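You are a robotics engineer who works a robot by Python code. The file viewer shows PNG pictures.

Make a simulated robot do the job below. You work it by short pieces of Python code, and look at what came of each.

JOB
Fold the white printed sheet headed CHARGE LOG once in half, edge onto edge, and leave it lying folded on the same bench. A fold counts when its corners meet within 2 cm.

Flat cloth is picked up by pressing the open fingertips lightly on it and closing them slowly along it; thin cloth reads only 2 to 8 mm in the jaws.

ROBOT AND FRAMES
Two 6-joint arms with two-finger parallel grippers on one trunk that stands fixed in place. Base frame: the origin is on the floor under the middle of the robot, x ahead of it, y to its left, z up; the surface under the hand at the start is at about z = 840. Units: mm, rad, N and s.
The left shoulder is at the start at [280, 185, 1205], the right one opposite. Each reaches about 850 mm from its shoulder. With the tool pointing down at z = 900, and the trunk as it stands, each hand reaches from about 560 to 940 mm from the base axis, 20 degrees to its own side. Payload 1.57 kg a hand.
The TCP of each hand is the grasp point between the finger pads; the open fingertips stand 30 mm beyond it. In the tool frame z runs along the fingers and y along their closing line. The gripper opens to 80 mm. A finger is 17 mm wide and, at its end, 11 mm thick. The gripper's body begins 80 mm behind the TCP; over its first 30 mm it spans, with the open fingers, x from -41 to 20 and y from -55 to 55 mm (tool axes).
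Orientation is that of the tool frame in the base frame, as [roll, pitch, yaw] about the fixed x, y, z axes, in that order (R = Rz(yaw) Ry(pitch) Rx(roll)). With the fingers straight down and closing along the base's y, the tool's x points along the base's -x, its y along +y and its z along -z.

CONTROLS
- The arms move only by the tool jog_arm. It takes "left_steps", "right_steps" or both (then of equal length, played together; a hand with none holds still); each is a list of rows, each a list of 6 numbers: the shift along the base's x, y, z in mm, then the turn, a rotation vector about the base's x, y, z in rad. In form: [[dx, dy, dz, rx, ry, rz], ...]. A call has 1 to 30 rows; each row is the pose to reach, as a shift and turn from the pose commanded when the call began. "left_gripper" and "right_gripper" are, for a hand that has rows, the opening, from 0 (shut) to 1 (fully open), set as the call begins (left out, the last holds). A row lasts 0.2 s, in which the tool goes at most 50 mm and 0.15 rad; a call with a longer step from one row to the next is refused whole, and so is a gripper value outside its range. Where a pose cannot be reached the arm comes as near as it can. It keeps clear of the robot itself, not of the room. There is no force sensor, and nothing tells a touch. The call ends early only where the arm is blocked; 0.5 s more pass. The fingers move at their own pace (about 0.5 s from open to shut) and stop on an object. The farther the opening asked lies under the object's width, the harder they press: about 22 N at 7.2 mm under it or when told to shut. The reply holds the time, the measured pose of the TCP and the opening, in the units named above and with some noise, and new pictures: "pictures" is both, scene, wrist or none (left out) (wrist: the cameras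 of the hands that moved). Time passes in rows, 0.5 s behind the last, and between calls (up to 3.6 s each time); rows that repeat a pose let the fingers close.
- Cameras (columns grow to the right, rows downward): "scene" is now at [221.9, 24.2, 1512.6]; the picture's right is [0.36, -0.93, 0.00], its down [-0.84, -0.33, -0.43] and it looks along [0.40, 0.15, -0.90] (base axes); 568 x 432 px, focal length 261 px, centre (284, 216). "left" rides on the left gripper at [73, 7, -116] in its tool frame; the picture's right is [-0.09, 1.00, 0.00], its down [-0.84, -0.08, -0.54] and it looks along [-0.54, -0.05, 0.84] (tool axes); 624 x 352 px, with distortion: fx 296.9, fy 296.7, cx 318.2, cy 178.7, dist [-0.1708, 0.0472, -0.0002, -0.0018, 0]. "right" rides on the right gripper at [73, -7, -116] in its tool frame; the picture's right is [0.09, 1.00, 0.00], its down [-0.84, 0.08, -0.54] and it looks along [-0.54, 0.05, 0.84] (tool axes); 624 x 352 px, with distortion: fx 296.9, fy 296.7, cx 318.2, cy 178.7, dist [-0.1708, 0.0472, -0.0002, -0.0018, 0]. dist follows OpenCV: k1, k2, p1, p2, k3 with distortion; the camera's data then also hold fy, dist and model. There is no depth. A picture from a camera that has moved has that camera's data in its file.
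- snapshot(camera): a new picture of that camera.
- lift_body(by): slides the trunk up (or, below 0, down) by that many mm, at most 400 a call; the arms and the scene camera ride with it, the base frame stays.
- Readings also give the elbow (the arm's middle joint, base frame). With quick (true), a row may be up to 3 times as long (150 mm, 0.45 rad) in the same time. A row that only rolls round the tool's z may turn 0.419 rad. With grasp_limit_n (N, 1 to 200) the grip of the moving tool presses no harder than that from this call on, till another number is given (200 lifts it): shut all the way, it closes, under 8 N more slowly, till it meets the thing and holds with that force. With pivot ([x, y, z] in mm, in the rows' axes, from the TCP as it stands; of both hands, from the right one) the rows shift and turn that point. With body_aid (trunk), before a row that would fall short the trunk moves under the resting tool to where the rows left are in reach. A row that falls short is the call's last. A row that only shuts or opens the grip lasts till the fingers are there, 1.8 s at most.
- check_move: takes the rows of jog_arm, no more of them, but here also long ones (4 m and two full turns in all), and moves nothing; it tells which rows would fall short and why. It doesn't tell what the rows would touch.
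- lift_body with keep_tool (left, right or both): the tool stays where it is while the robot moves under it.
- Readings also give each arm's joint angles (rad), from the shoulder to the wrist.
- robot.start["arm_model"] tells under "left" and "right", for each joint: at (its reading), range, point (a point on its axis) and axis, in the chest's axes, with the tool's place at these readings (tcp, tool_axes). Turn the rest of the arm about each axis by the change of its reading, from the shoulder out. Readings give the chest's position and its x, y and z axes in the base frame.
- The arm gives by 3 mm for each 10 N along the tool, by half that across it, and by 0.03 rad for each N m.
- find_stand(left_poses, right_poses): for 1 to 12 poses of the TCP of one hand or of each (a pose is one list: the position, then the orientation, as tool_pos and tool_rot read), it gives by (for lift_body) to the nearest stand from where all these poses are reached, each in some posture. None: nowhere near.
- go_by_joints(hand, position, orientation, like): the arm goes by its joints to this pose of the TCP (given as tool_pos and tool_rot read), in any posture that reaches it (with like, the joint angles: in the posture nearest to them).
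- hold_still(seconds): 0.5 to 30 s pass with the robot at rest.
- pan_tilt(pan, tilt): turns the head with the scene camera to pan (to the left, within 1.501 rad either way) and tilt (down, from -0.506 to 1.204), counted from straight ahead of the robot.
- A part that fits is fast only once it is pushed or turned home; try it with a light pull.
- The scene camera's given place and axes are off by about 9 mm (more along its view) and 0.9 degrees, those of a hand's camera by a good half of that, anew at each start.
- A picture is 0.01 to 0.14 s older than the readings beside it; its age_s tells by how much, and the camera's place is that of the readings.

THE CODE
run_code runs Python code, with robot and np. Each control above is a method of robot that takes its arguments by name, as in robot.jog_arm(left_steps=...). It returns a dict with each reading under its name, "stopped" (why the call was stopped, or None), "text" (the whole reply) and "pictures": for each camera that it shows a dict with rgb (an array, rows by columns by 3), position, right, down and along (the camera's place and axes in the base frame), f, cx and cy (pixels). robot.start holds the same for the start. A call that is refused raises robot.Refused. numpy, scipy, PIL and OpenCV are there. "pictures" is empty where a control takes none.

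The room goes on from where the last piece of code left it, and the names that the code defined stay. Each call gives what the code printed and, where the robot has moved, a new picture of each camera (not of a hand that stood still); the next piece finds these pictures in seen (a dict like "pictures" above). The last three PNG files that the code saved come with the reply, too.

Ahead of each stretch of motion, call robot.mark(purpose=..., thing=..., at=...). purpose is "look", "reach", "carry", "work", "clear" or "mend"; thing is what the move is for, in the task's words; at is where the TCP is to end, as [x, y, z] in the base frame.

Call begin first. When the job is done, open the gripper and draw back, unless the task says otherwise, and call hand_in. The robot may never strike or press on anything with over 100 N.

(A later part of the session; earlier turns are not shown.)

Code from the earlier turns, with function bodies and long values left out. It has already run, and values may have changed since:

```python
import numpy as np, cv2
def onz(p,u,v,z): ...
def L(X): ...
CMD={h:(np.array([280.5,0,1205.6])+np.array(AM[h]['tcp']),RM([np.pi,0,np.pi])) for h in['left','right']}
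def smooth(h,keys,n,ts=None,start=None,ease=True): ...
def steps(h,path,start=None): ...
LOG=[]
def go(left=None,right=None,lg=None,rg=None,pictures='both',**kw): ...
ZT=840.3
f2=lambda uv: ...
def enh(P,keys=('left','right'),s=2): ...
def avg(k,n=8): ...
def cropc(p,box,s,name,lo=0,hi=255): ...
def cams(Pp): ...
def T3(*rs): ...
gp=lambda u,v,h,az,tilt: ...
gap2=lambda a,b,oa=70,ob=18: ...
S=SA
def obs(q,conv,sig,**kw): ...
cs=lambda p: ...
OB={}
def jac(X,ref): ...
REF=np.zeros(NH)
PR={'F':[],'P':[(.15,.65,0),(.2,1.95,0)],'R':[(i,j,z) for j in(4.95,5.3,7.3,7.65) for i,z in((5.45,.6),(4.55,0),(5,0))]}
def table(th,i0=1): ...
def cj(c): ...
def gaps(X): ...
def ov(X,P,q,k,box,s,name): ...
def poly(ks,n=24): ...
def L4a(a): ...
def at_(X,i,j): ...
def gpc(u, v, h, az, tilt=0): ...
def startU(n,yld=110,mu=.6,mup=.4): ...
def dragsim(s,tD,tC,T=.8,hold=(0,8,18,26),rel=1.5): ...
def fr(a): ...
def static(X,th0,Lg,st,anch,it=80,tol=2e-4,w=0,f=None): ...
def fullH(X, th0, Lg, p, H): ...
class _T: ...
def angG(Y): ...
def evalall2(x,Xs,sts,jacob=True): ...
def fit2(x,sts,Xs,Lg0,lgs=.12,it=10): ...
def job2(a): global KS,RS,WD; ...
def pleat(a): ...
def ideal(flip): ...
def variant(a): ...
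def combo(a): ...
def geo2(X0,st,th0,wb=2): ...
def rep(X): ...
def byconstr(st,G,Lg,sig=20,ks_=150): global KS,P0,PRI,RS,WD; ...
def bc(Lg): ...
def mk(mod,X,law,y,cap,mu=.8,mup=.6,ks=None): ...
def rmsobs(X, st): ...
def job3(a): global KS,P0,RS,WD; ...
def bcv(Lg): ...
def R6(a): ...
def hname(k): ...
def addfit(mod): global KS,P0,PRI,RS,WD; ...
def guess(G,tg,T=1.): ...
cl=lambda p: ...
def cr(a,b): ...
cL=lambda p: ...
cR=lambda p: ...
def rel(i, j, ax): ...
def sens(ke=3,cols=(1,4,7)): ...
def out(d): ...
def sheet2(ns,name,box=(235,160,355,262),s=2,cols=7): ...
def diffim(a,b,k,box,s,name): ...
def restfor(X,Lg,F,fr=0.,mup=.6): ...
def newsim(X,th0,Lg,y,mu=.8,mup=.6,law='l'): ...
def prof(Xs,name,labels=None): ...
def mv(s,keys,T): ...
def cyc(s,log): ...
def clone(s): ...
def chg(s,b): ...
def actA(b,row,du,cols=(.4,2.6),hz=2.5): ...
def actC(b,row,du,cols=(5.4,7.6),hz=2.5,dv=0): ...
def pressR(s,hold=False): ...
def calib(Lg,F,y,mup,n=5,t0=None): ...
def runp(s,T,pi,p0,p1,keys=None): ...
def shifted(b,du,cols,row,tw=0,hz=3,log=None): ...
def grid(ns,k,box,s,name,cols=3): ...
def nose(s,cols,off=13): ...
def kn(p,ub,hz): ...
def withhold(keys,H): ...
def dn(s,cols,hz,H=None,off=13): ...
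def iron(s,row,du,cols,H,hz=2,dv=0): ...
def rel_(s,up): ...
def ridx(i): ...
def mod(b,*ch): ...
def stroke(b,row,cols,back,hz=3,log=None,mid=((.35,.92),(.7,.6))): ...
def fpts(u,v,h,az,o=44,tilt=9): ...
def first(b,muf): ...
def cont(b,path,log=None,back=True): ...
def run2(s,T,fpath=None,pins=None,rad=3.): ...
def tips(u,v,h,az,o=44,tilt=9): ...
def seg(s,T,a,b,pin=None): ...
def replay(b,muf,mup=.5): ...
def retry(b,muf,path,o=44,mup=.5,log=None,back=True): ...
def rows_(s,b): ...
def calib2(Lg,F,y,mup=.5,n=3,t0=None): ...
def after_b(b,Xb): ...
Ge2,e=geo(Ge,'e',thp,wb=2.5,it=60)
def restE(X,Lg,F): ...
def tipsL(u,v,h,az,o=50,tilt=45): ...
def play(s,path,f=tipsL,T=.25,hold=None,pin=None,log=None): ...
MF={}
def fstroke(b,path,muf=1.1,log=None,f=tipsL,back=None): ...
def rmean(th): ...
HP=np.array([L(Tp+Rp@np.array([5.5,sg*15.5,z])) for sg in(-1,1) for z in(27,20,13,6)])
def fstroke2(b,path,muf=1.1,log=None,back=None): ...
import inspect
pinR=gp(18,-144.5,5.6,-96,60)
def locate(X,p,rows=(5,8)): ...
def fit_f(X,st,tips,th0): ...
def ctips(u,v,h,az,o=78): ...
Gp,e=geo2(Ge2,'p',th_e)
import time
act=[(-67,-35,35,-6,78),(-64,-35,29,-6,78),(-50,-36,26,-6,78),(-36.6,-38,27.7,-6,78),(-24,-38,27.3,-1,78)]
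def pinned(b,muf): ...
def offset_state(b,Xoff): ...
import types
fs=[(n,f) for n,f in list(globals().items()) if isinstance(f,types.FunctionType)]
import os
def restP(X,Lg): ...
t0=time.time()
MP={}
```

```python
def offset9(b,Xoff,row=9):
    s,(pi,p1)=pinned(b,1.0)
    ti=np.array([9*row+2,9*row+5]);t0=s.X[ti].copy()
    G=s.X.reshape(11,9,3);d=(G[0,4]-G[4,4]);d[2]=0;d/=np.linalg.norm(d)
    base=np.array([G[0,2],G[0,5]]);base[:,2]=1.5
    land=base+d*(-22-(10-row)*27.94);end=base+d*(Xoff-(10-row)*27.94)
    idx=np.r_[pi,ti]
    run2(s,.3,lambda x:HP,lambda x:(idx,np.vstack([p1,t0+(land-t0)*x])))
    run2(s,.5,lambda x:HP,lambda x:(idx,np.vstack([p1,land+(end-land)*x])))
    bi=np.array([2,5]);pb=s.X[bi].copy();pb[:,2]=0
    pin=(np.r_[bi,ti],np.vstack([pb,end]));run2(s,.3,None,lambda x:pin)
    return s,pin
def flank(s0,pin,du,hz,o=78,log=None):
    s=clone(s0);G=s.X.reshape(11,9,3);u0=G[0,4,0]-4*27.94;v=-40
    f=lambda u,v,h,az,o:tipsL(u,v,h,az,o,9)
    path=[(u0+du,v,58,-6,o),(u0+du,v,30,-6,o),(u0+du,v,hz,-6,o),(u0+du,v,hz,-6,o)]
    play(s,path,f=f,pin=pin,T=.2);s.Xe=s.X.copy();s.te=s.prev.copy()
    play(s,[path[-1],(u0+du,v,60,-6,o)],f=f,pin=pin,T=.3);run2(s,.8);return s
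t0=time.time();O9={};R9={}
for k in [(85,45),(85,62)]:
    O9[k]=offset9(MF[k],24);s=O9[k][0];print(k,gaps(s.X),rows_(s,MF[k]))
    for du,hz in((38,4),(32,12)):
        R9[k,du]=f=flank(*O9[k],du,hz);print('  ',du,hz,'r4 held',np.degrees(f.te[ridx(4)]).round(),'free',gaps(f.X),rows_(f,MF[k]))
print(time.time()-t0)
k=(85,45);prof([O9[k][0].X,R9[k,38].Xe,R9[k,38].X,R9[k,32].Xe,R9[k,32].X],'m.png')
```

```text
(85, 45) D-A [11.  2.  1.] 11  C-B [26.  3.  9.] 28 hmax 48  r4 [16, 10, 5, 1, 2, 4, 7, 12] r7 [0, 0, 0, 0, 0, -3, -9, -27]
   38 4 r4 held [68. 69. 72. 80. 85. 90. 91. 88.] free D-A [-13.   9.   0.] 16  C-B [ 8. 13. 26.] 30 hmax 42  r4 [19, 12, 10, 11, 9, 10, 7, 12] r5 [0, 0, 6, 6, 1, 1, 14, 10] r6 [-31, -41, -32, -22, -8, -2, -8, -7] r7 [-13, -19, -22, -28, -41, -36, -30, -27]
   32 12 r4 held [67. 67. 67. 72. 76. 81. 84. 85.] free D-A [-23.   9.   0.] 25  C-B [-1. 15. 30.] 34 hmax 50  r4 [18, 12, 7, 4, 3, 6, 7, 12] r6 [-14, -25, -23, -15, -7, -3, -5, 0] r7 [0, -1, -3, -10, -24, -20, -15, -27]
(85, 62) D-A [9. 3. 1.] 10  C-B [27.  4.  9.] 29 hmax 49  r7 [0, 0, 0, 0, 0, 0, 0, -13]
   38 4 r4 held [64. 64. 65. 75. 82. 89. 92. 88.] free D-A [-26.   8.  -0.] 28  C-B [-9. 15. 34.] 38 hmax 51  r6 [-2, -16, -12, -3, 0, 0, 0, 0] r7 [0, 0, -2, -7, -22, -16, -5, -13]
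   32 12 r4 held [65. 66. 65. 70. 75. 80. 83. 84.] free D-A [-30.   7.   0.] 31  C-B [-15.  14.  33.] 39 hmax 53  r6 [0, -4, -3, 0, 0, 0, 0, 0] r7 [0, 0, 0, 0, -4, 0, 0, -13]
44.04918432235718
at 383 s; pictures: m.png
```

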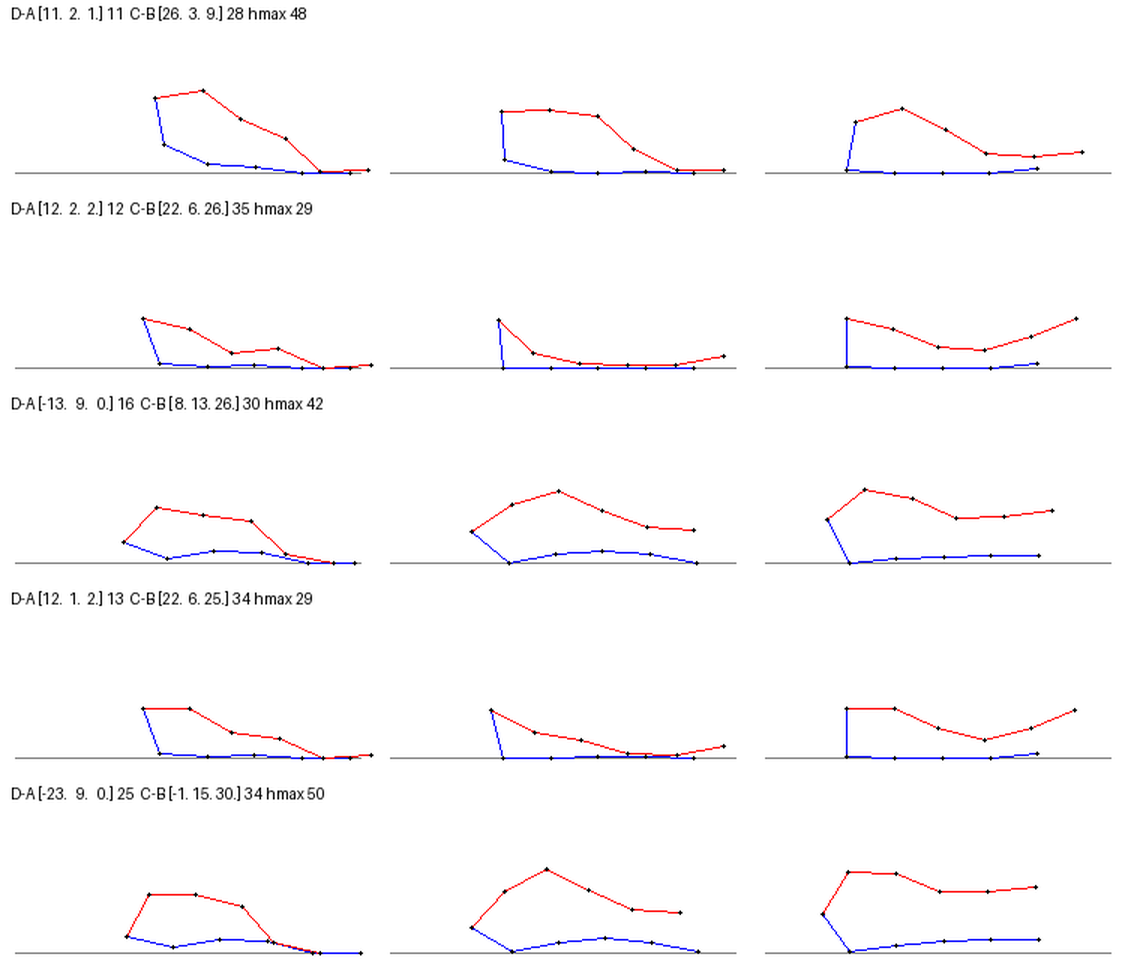

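```python
def offset8(b,Xoff,row=8):
    s=clone(b);s.muf=1.0
    ti=np.array([9*row+2,9*row+3,9*row+5,9*row+6]);t0=s.X[ti].copy();bi=np.array([2,3,5,6]);b0=s.X[bi].copy();b1=b0.copy();b1[:,2]=0
    G=s.X.reshape(11,9,3);d=(G[0,4]-G[4,4]);d[2]=0;d/=np.linalg.norm(d)
    base=b1+[0,0,1.5]
    land=base+d*(-16-(10-row)*27.94);end=base+d*(Xoff-(10-row)*27.94)
    idx=np.r_[bi,ti]
    run2(s,.3,None,lambda x:(idx,np.vstack([b0+(b1-b0)*x,t0+(land-t0)*x])));s.Xl=s.X.copy()
    run2(s,.5,None,lambda x:(idx,np.vstack([b1,land+(end-land)*x])))
    pin=(idx,np.vstack([b1,end]));run2(s,.2,None,lambda x:pin)
    return s,pin
def ridge(s0,pin,du,hzs,o=78,v=-40):
    s=clone(s0);G=s.X.reshape(11,9,3);u0=G[0,4,0]-4*27.94
    f=lambda u,v,h,az,o:tipsL(u,v,h,az,o,9);out=[];cur=(u0+du,v,58,-6,o)
    for hz in hzs:
        nx=(u0+du,v,hz,-6,o);play(s,[cur,nx,nx],f=f,pin=pin,T=.15);cur=nx
        g=clone(s);g.Xe=s.X.copy();g.te=s.prev.copy();play(g,[cur,(u0+du,v,60,-6,o)],f=f,pin=pin,T=.2);run2(g,.7);out.append((hz,g))
    return out
t0=time.time();O8={};R8={}
for k in [(85,45),(85,62)]:
    O8[k]=offset8(MF[k],48);s=O8[k][0];print(k,gaps(s.X),rows_(s,MF[k]))
    R8[k]=ridge(*O8[k],26,(30,24,18,10))
    for hz,f in R8[k]: print('  ',hz,'r4 held',np.degrees(f.te[ridx(4)]).round(),'free',gaps(f.X),rows_(f,MF[k]))
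print(time.time()-t0)
k=(85,45);prof([O8[k][0].Xl,O8[k][0].X,R8[k][1][1].Xe,R8[k][1][1].X,R8[k][3][1].Xe,R8[k][3][1].X],'m.png')
```

```text
(85, 45) D-A [46. -4. -2.] 46  C-B [50. -1. 13.] 51 hmax 49  r4 [40, 34, 29, 25, 21, 20, 18, 16] r7 [0, -7, 0, 0, 0, 0, 0, 0] r8 [0, 0, -11, -12, 0, 0, 0, 0]
   30 r4 held [ 82.  94. 106. 101. 104. 110. 110. 110.] free D-A [-17.   4.   0.] 17  C-B [-2.  8.  9.] 12 hmax 53  r4 [40, 34, 39, 29, 25, 26, 22, 18] r5 [-6, -17, -14, 0, 0, 0, 0, 2] r6 [-6, 0, 0, 0, 0, 0, 0, 0] r7 [0, -8, 0, 0, 0, 0, 0, 0] r8 [-4, -1, -11, -12, 0, 0, 0, 0]
   24 r4 held [ 92. 108. 125. 117. 120. 127. 123. 119.] free D-A [-15.   5.   0.] 16  C-B [4. 8. 4.] 10 hmax 54  r4 [40, 47, 58, 44, 41, 43, 35, 27] r5 [-15, -35, -35, -18, -16, -11, 0, 2] r7 [0, -7, 0, 0, 0, 0, 0, 0] r8 [-4, -2, -11, -12, 0, 0, 0, 0]
   18 r4 held [108. 124. 142. 133. 135. 142. 136. 129.] free D-A [-13.   7.  -0.] 15  C-B [12.  9. -5.] 15 hmax 63  r4 [55, 64, 75, 60, 56, 59, 48, 37] r5 [-24, -46, -47, -32, -33, -27, -10, -1] r7 [0, -7, 0, 0, 0, 0, 0, 0] r8 [-4, -2, -11, -12, 0, 0, 0, 0]
   10 r4 held [133. 147. 158. 151. 151. 160. 156. 147.] free D-A [-5.  4. -0.] 6  C-B [17.  6. -4.] 18 hmax 69  r4 [80, 87, 83, 77, 71, 67, 62, 56] r5 [-24, -46, -47, -32, -33, -27, -11, -3] r7 [0, -7, 0, 0, 0, 0, 0, 0] r8 [-4, -2, -11, -12, 0, 0, 0, 0]
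(85, 62) D-A [46. -4. -2.] 46  C-B [50. -1.  8.] 51 hmax 57 
   30 r4 held [ 60.  75.  92.  87.  93. 101.  96.  95.] free D-A [-28.   8.   1.] 29  C-B [-12.  12.  26.] 31 hmax 53  r4 [3, 0, 9, 0, 0, 0, 0, 0]
   24 r4 held [ 74.  95. 119. 108. 112. 122. 107. 100.] free D-A [-26.   8.   0.] 27  C-B [-6. 11. 18.] 22 hmax 54  r4 [4, 18, 36, 18, 16, 21, 2, 0] r5 [0, -25, -31, -10, -12, -1, 0, 0] r8 [-1, 0, -6, -2, 0, 0, 0, 0]
   18 r4 held [ 98. 119. 139. 129. 131. 141. 122. 111.] free D-A [-19.   5.   0.] 20  C-B [ 0.  8. 14.] 16 hmax 56  r4 [28, 42, 56, 39, 36, 41, 18, 1] r5 [-8, -35, -40, -26, -30, -18, 0, 0] r8 [-3, 0, -7, -2, 0, 0, 0, 0]
   10 r4 held [130. 146. 159. 150. 151. 161. 154. 143.] free D-A [-13.   4.   0.] 14  C-B [7. 7. 2.] 10 hmax 57  r4 [61, 69, 75, 60, 55, 60, 50, 36] r5 [-8, -35, -40, -26, -30, -20, 0, 0] r8 [-3, 0, -7, -2, 0, 0, 0, 0]
80.22477602958679
at 383 s; pictures: m.png
```

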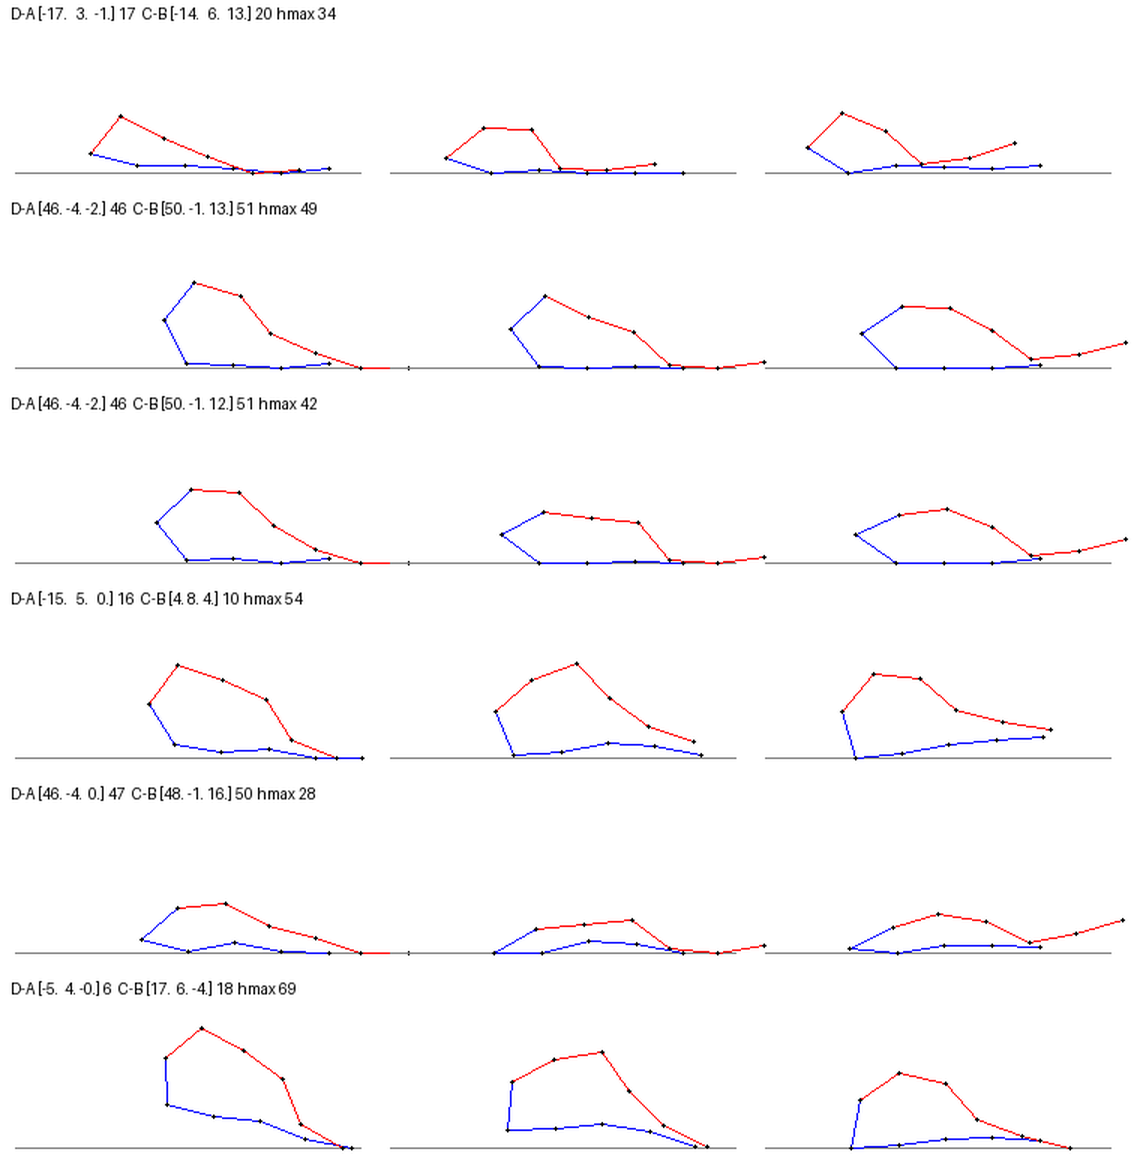

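```python
pl=smooth('left',[gp(-28,-37.5,41,-3,45),gp(-27,-38,62,-6,45),gp(-8,-40,76,-6,45)],10)
pr=[pinR]*7+smooth('right',[gp(18,-148,11,-96,60),gp(17,-168,21,-96,60),gp(14,-190,42,-96,60)],9)
pl+= [pl[-1]]*6
print(steps('left',pl),steps('right',pr),min(gap2(a,b,78,21) for a,b in zip(pl,pr)))
robot.mark(purpose='mend',thing='top half of the CHARGE LOG sheet',at=[float(x) for x in pl[-1][0]])
r=go(left=pl,right=pr,pictures=None)
P137={k:avg(k,10) for k in('left','right','scene')}
enh(P137);cropc(P137['scene'],(240,170,340,255),10,'scene.png')
```

```text
(np.float64(8.191271333646661), 0.019402934600396517) (np.float64(8.335795173801863), 1.6877431520009892e-16) 49.608532341435534
t 386.8 stopped None chest [279.8, -0.8, 1272.8]
left tip [-13.89 -40.49  76.1 ] err [-0.03 -1.27  0.19] rot err mrad [ 8.44 -5.27  0.9 ] open 77.6 q [0.072, 1.175, 0.0, 1.696, 0.464, 1.018, 0.182]
right tip [  13.33 -185.04   43.94] err [-1.29 -0.97  2.  ] rot err mrad [-2.42 -2.06  1.42] open 20.7 q [-0.056, 1.642, 0.0, 0.815, 0.805, 1.485, 0.552]
at 387 s; pictures: scene, right, left, left.png, right.png, scene.png
```

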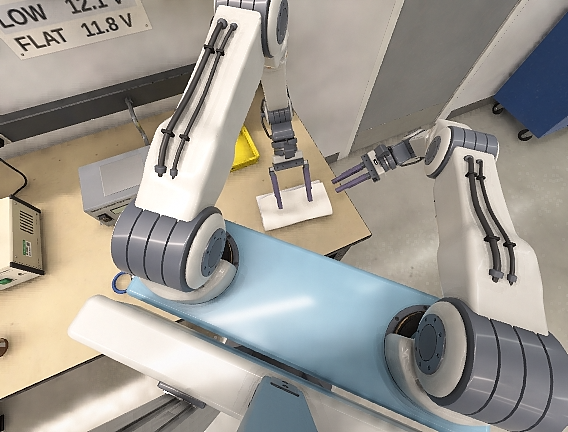

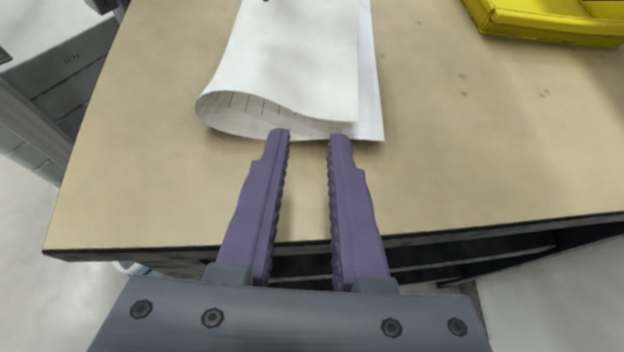

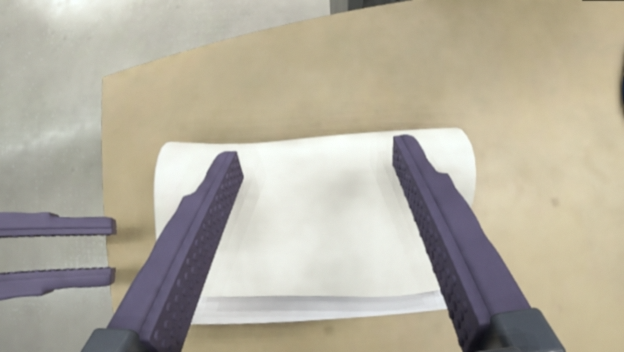

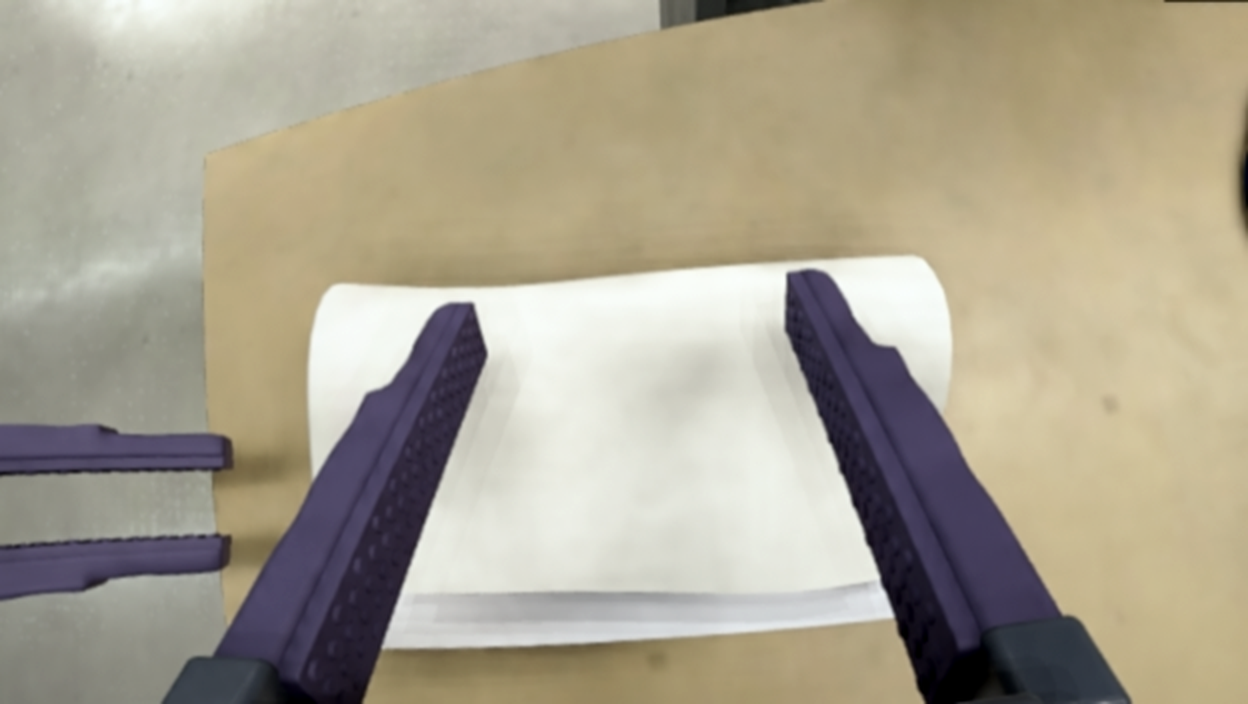

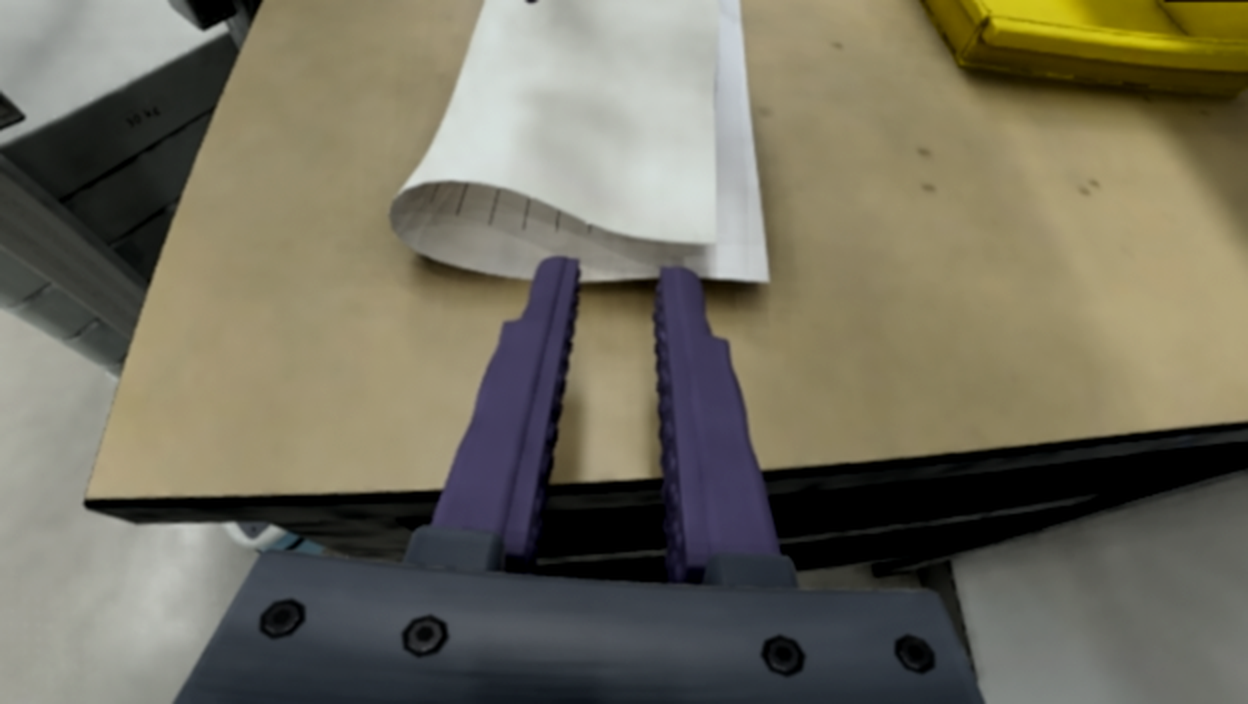

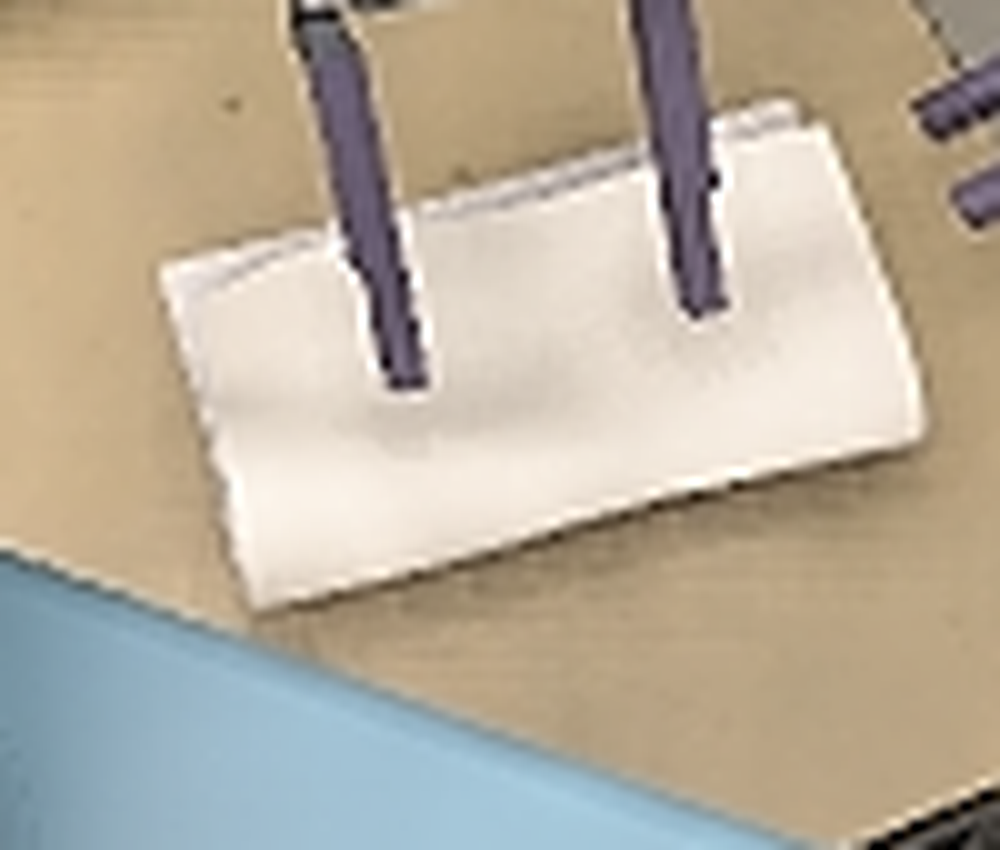

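```python
ql,qr,qs=cams(P137)
print('C',T3((qr,f2((716,244))),(qs,cs((826,126)))))
print('B',T3((qr,f2((769,282))),(qs,cs((792,102)))))
print('A',np.round(L(onz(qs,*cs((158,270)),ZT+1)),1))
for hh in(4,10,20): print('D',hh,np.round(L(onz(qs,*cs((182,300)),ZT+hh)),1))
Ps=avg('scene',30)
cropc(Ps,(250,188,280,218),30,'a.png',150,255);cropc(Ps,(305,175,335,205),30,'b.png',120,255);cropc(P137['right'],(180,0,400,160),5,'m.png',60,230)
```

```text
C (array([  45.8, -162.7,   34. ]), [0.4, 0.4])
B (array([  68.8, -164.2,   14.4]), [0.2, 0.2])
A [94.4 50.1  1. ]
D 4 [79.5 46.9  4. ]
D 10 [76.2 47.6 10. ]
D 20 [70.8 48.7 20. ]
at 387 s; pictures: a.png, b.png, m.png
```

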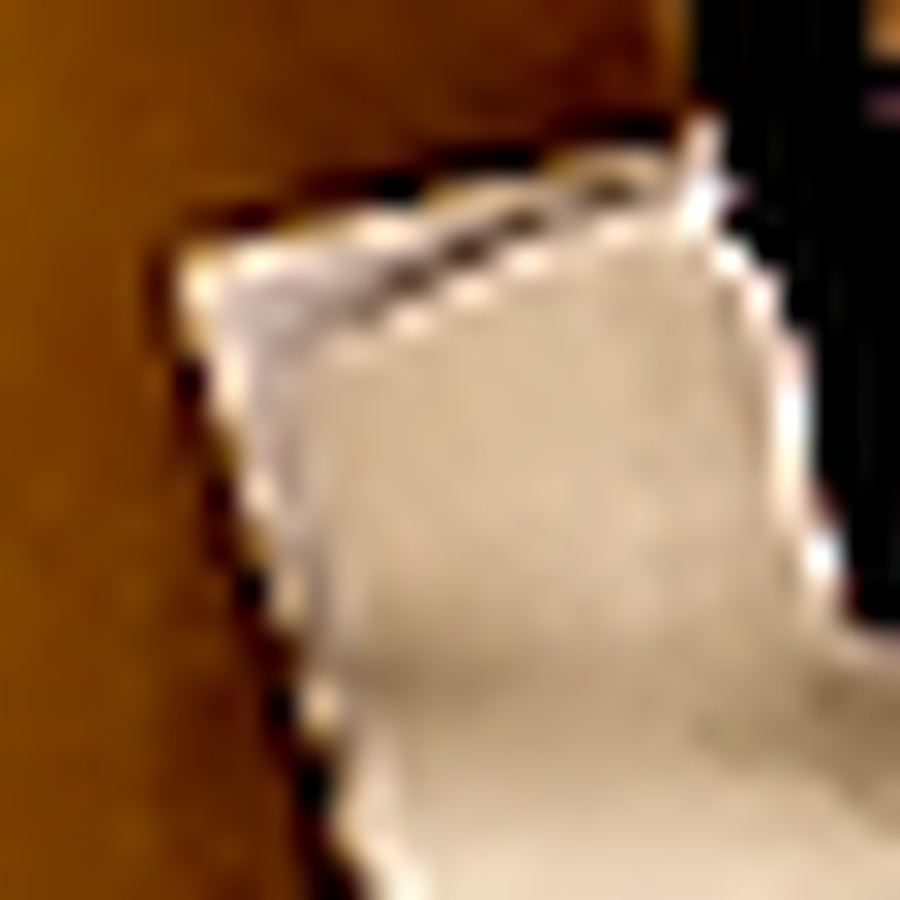

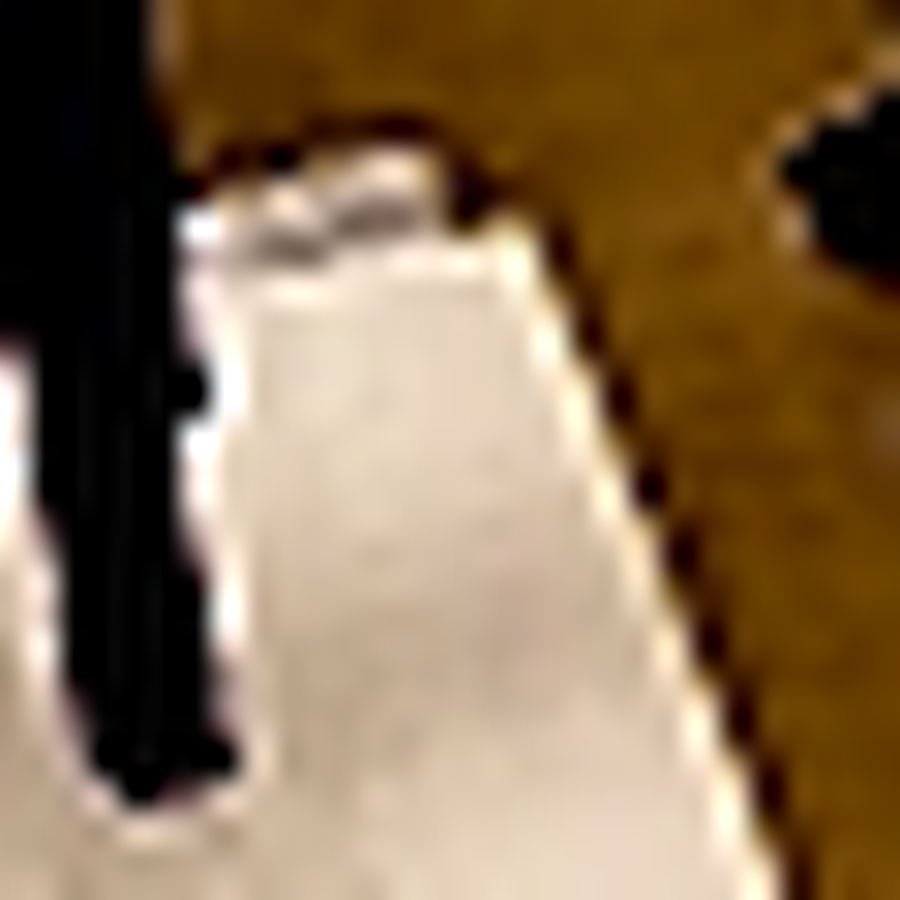

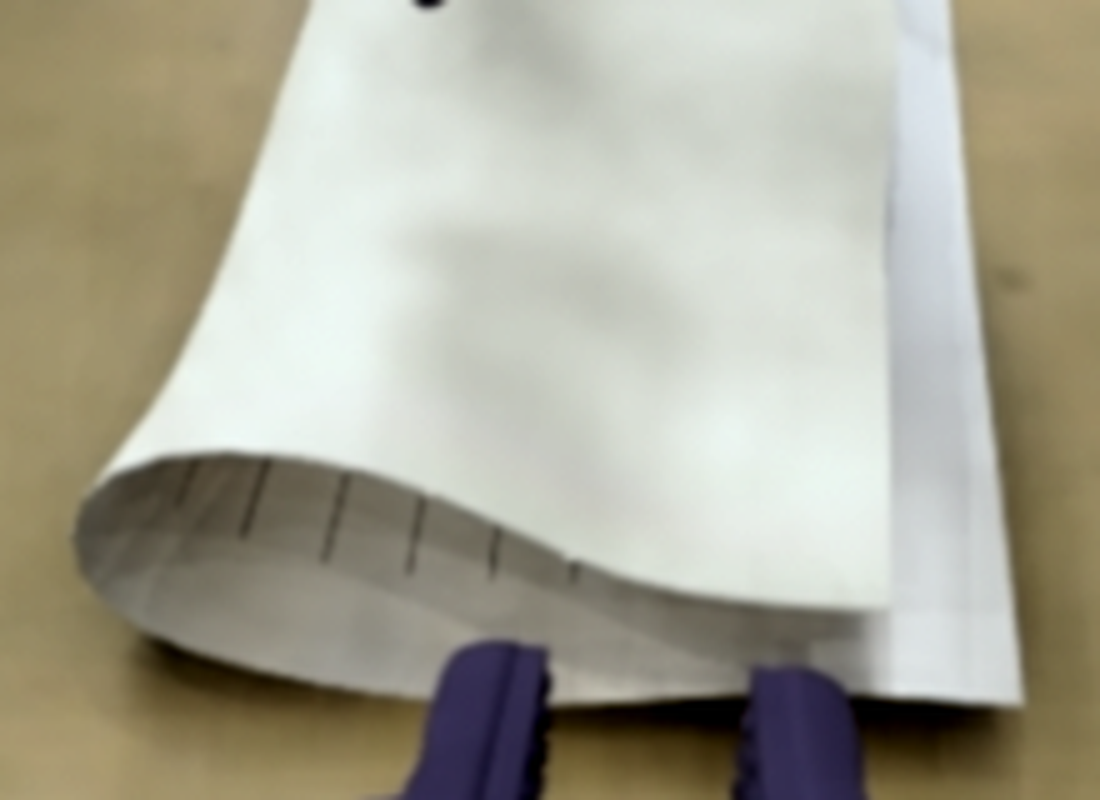

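```python
z5=lambda p:((p[0]+.5)/5-.5+180,(p[1]+.5)/5-.5)
s30=lambda x0,y0:(lambda p:((p[0]+.5)/30-.5+x0,(p[1]+.5)/30-.5+y0))
OB['h']=obs(qr,z5,1,C=(888,609),B=(1023,707),tr=[(800,607),(720,600),(650,585),(570,556),(500,525),(430,493),(350,467),(270,452),(200,453),(140,465),(100,487)],br=[(80,570),(130,622),(200,655),(300,685),(400,700),(600,703),(900,703)],tf=[(888,500),(886,350),(886,220),(895,100)],bf=[(1010,580),(995,450),(975,280),(955,100)],si=[(160,395),(215,280),(260,160),(305,20)])\
 +obs(ql,f2,1,tl=[(935,272),(947,310),(951,360),(946,405)],tr=[(320,300),(310,340),(308,400),(311,465)],tf=[(410,595),(500,593),(600,592),(700,594),(780,593),(830,588),(875,581)],bf=[(390,649),(500,647),(600,642),(700,635),(800,627),(890,618)],si=[(380,286),(500,287),(600,278),(700,267),(780,262),(860,258)])\
 +obs(qs,s30(250,188),1.5,A=(172,250),D=(298,345),tf=[(400,308),(520,248),(620,215)],tl=[(325,500),(338,620),(345,760)],bl=[(240,500),(300,700)],bf=[(400,205),(600,160)])\
 +obs(qs,s30(305,175),1.5,B=(432,135),C=(522,215),tr=[(620,460),(760,850)])
PR['h']=[]
Gh,e=geo2(Ge2,'h',jac(Ge2,REF)[0]);print(e);rep(Gh)
ov(Gh,P137,ql,'left',(120,100,520,352),3,'a.png');ov(Gh,P137,qr,'right',(180,0,400,160),5,'b.png');prof([Ge2,Gh],'m.png')
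```

```text
0.7012323437914603
D-A [-19.  -6.   4.] 20  C-B [-23.   2.  18.] 30 hmax 53
r2   -9  -11  -12  -12  -10   -7   -3    2 |d -10  -9  -7  -5  -4  -3   0   4 |c   5   5   4   3   2   0  -2
r3  -17  -18  -15  -11   -8   -4    0    2 |d -10  -2   0   2   3   5   7   8 |c   6   2   0  -1  -2  -3  -4
r4    9   19   24   27   29   28   26   24 |d  13   8   6   5   4   5   5   5 |c  -5  -4  -3  -3  -2  -1  -2
r5  121  111  107  105  107  116   97   85 |d  -7   0   3   6  18 -21 -13 -12 |c   4   0  -2  -4 -13  14   9
r6   79   58   42   29    7    7   28   45 |d -31 -20 -13 -14 -22  18  11  10 |c  24  16  11  19 -13  -8  -8
r7   16   52   42   53   83   75   69   58 |d  33 -28   1  22   6   3  -6 -16 |c -14  25   0 -13  -3  -1   4
r8   10    0    0    2   -9  -17  -29  -13 |d -42   1  26 -10  -9 -24   7  14 |c  -4  25  -3  -2   6  12 -12
r9   -6   -1  -14  -32  -11   -1   -6  -16 |d   7   9 -37  21  -9   0   0  -8 |c  -9  37  18 -23  -5  17  -2
[[96, 49, 2], [69, 52, 7], [44, 56, 20], [17, 60, 27], [-10, 64, 23], [-37, 69, 19], [-23, 65, 43], [3, 60, 34], [30, 53, 29], [50, 47, 10], [77, 43, 6]]
[[89, -5, 0], [63, -1, 11], [37, 3, 20], [9, 7, 21], [-17, 12, 12], [-45, 15, 15], [-32, 12, 40], [-6, 9, 49], [21, 4, 42], [47, -1, 34], [73, -7, 25]]
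[[82, -58, 3], [56, -55, 12], [29, -51, 17], [1, -46, 14], [-25, -42, 6], [-52, -38, 13], [-37, -41, 36], [-15, -44, 53], [9, -48, 39], [34, -52, 26], [61, -57, 22]]
[[76, -112, 8], [49, -108, 13], [21, -104, 12], [-6, -99, 7], [-33, -95, 1], [-59, -92, 11], [-45, -93, 35], [-24, -97, 53], [-2, -101, 36], [26, -105, 34], [54, -109, 33]]
[[69, -165, 15], [41, -161, 10], [14, -157, 4], [-13, -153, 0], [-41, -149, 0], [-66, -145, 12], [-59, -145, 40], [-34, -149, 51], [-9, -154, 41], [18, -159, 32], [45, -163, 34]]
at 387 s; pictures: a.png, b.png, m.png
```

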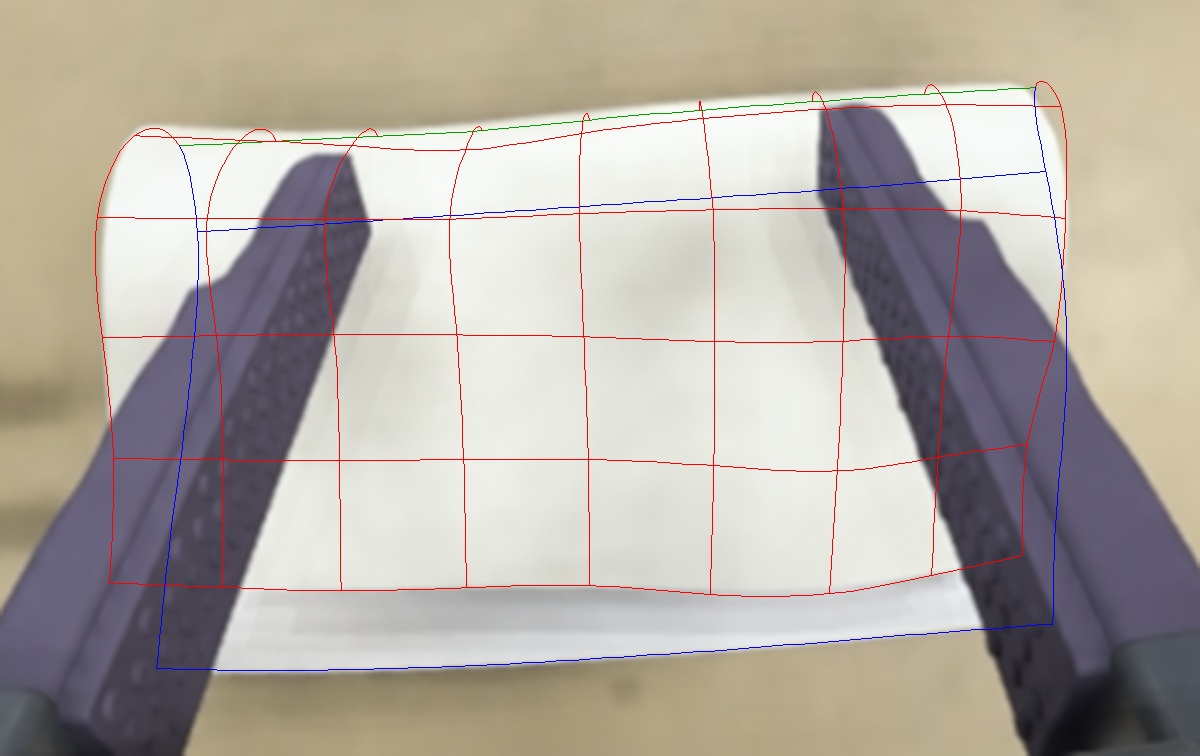

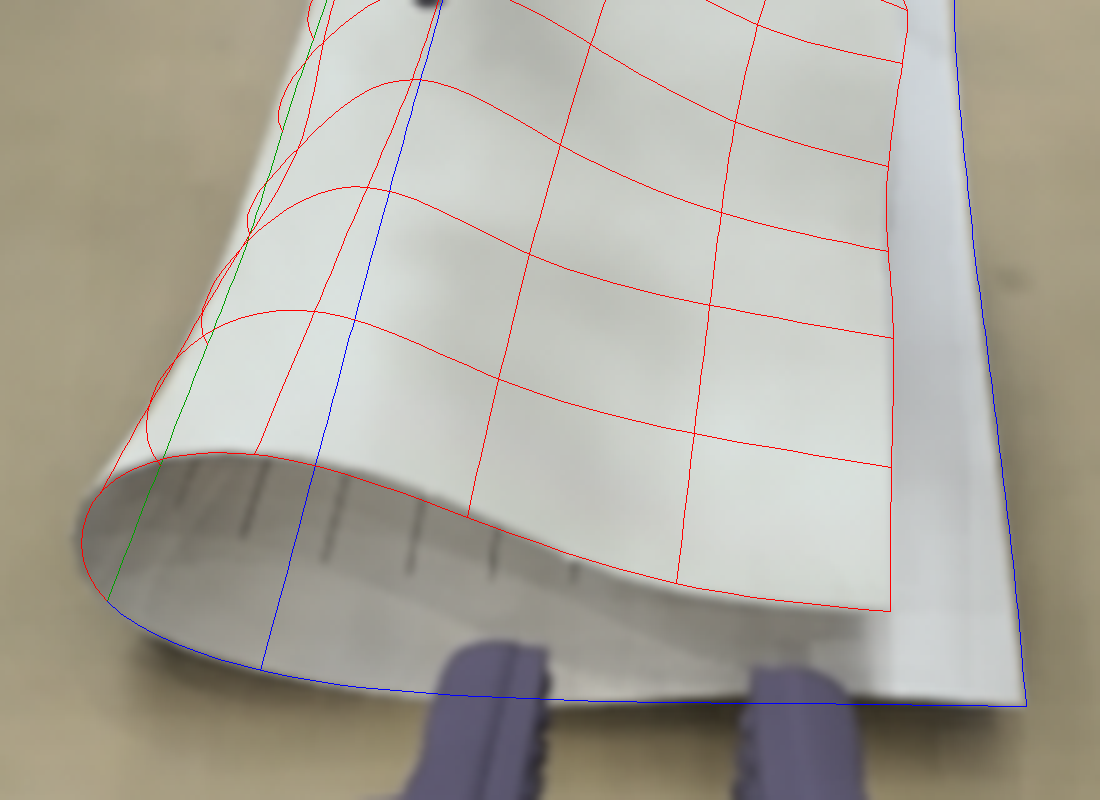

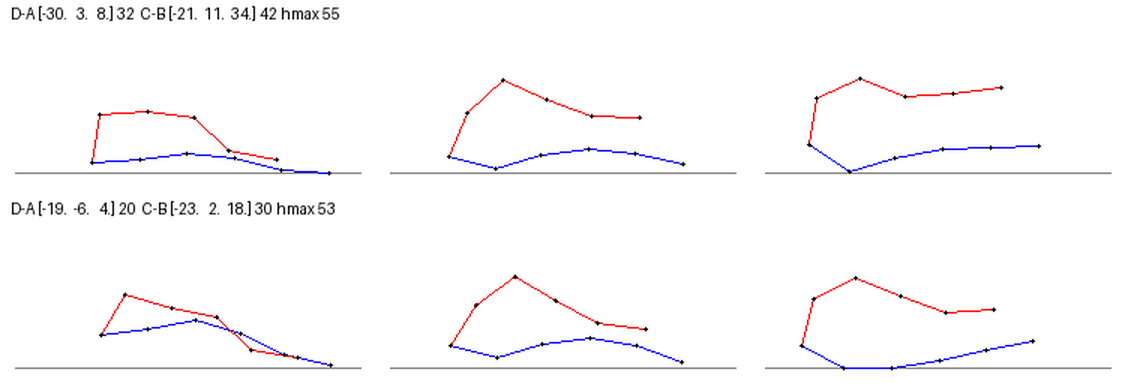

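```python
pl=smooth('left',[gp(11,-47,52,-8,45),gp(17,-48.5,27,-8,45),gp(21,-49.5,9,-8,45)],12)
print(steps('left',pl),min(gap2(a,CMD['right'],78,21) for a in pl))
robot.mark(purpose='reach',thing='top half of the CHARGE LOG sheet',at=[float(x) for x in pl[-1][0]])
r=go(left=pl,pictures=None)
P138={k:avg(k,10) for k in('left','right','scene')}
enh(P138);cropc(P138['scene'],(240,170,340,255),10,'scene.png')
```

```text
(np.float64(8.92442849023295), 0.008022613435696194) 72.41769761399077
t 389.7 stopped None chest [279.8, -0.8, 1272.8]
left tip [ 15.31 -50.78   9.2 ] err [ 0.25 -2.2   0.19] rot err mrad [ 8.9  -0.58  4.78] open 77.7 q [0.084, 1.405, 0.0, 1.4, 0.41, 1.087, 0.201]
right tip [  13.32 -184.76   43.74] err [-1.3  -0.69  1.8 ] rot err mrad [-2.42 -2.06  1.42] open 20.7 q [-0.056, 1.642, 0.0, 0.815, 0.805, 1.485, 0.55]
at 390 s; pictures: scene, left, left.png, right.png, scene.png
```

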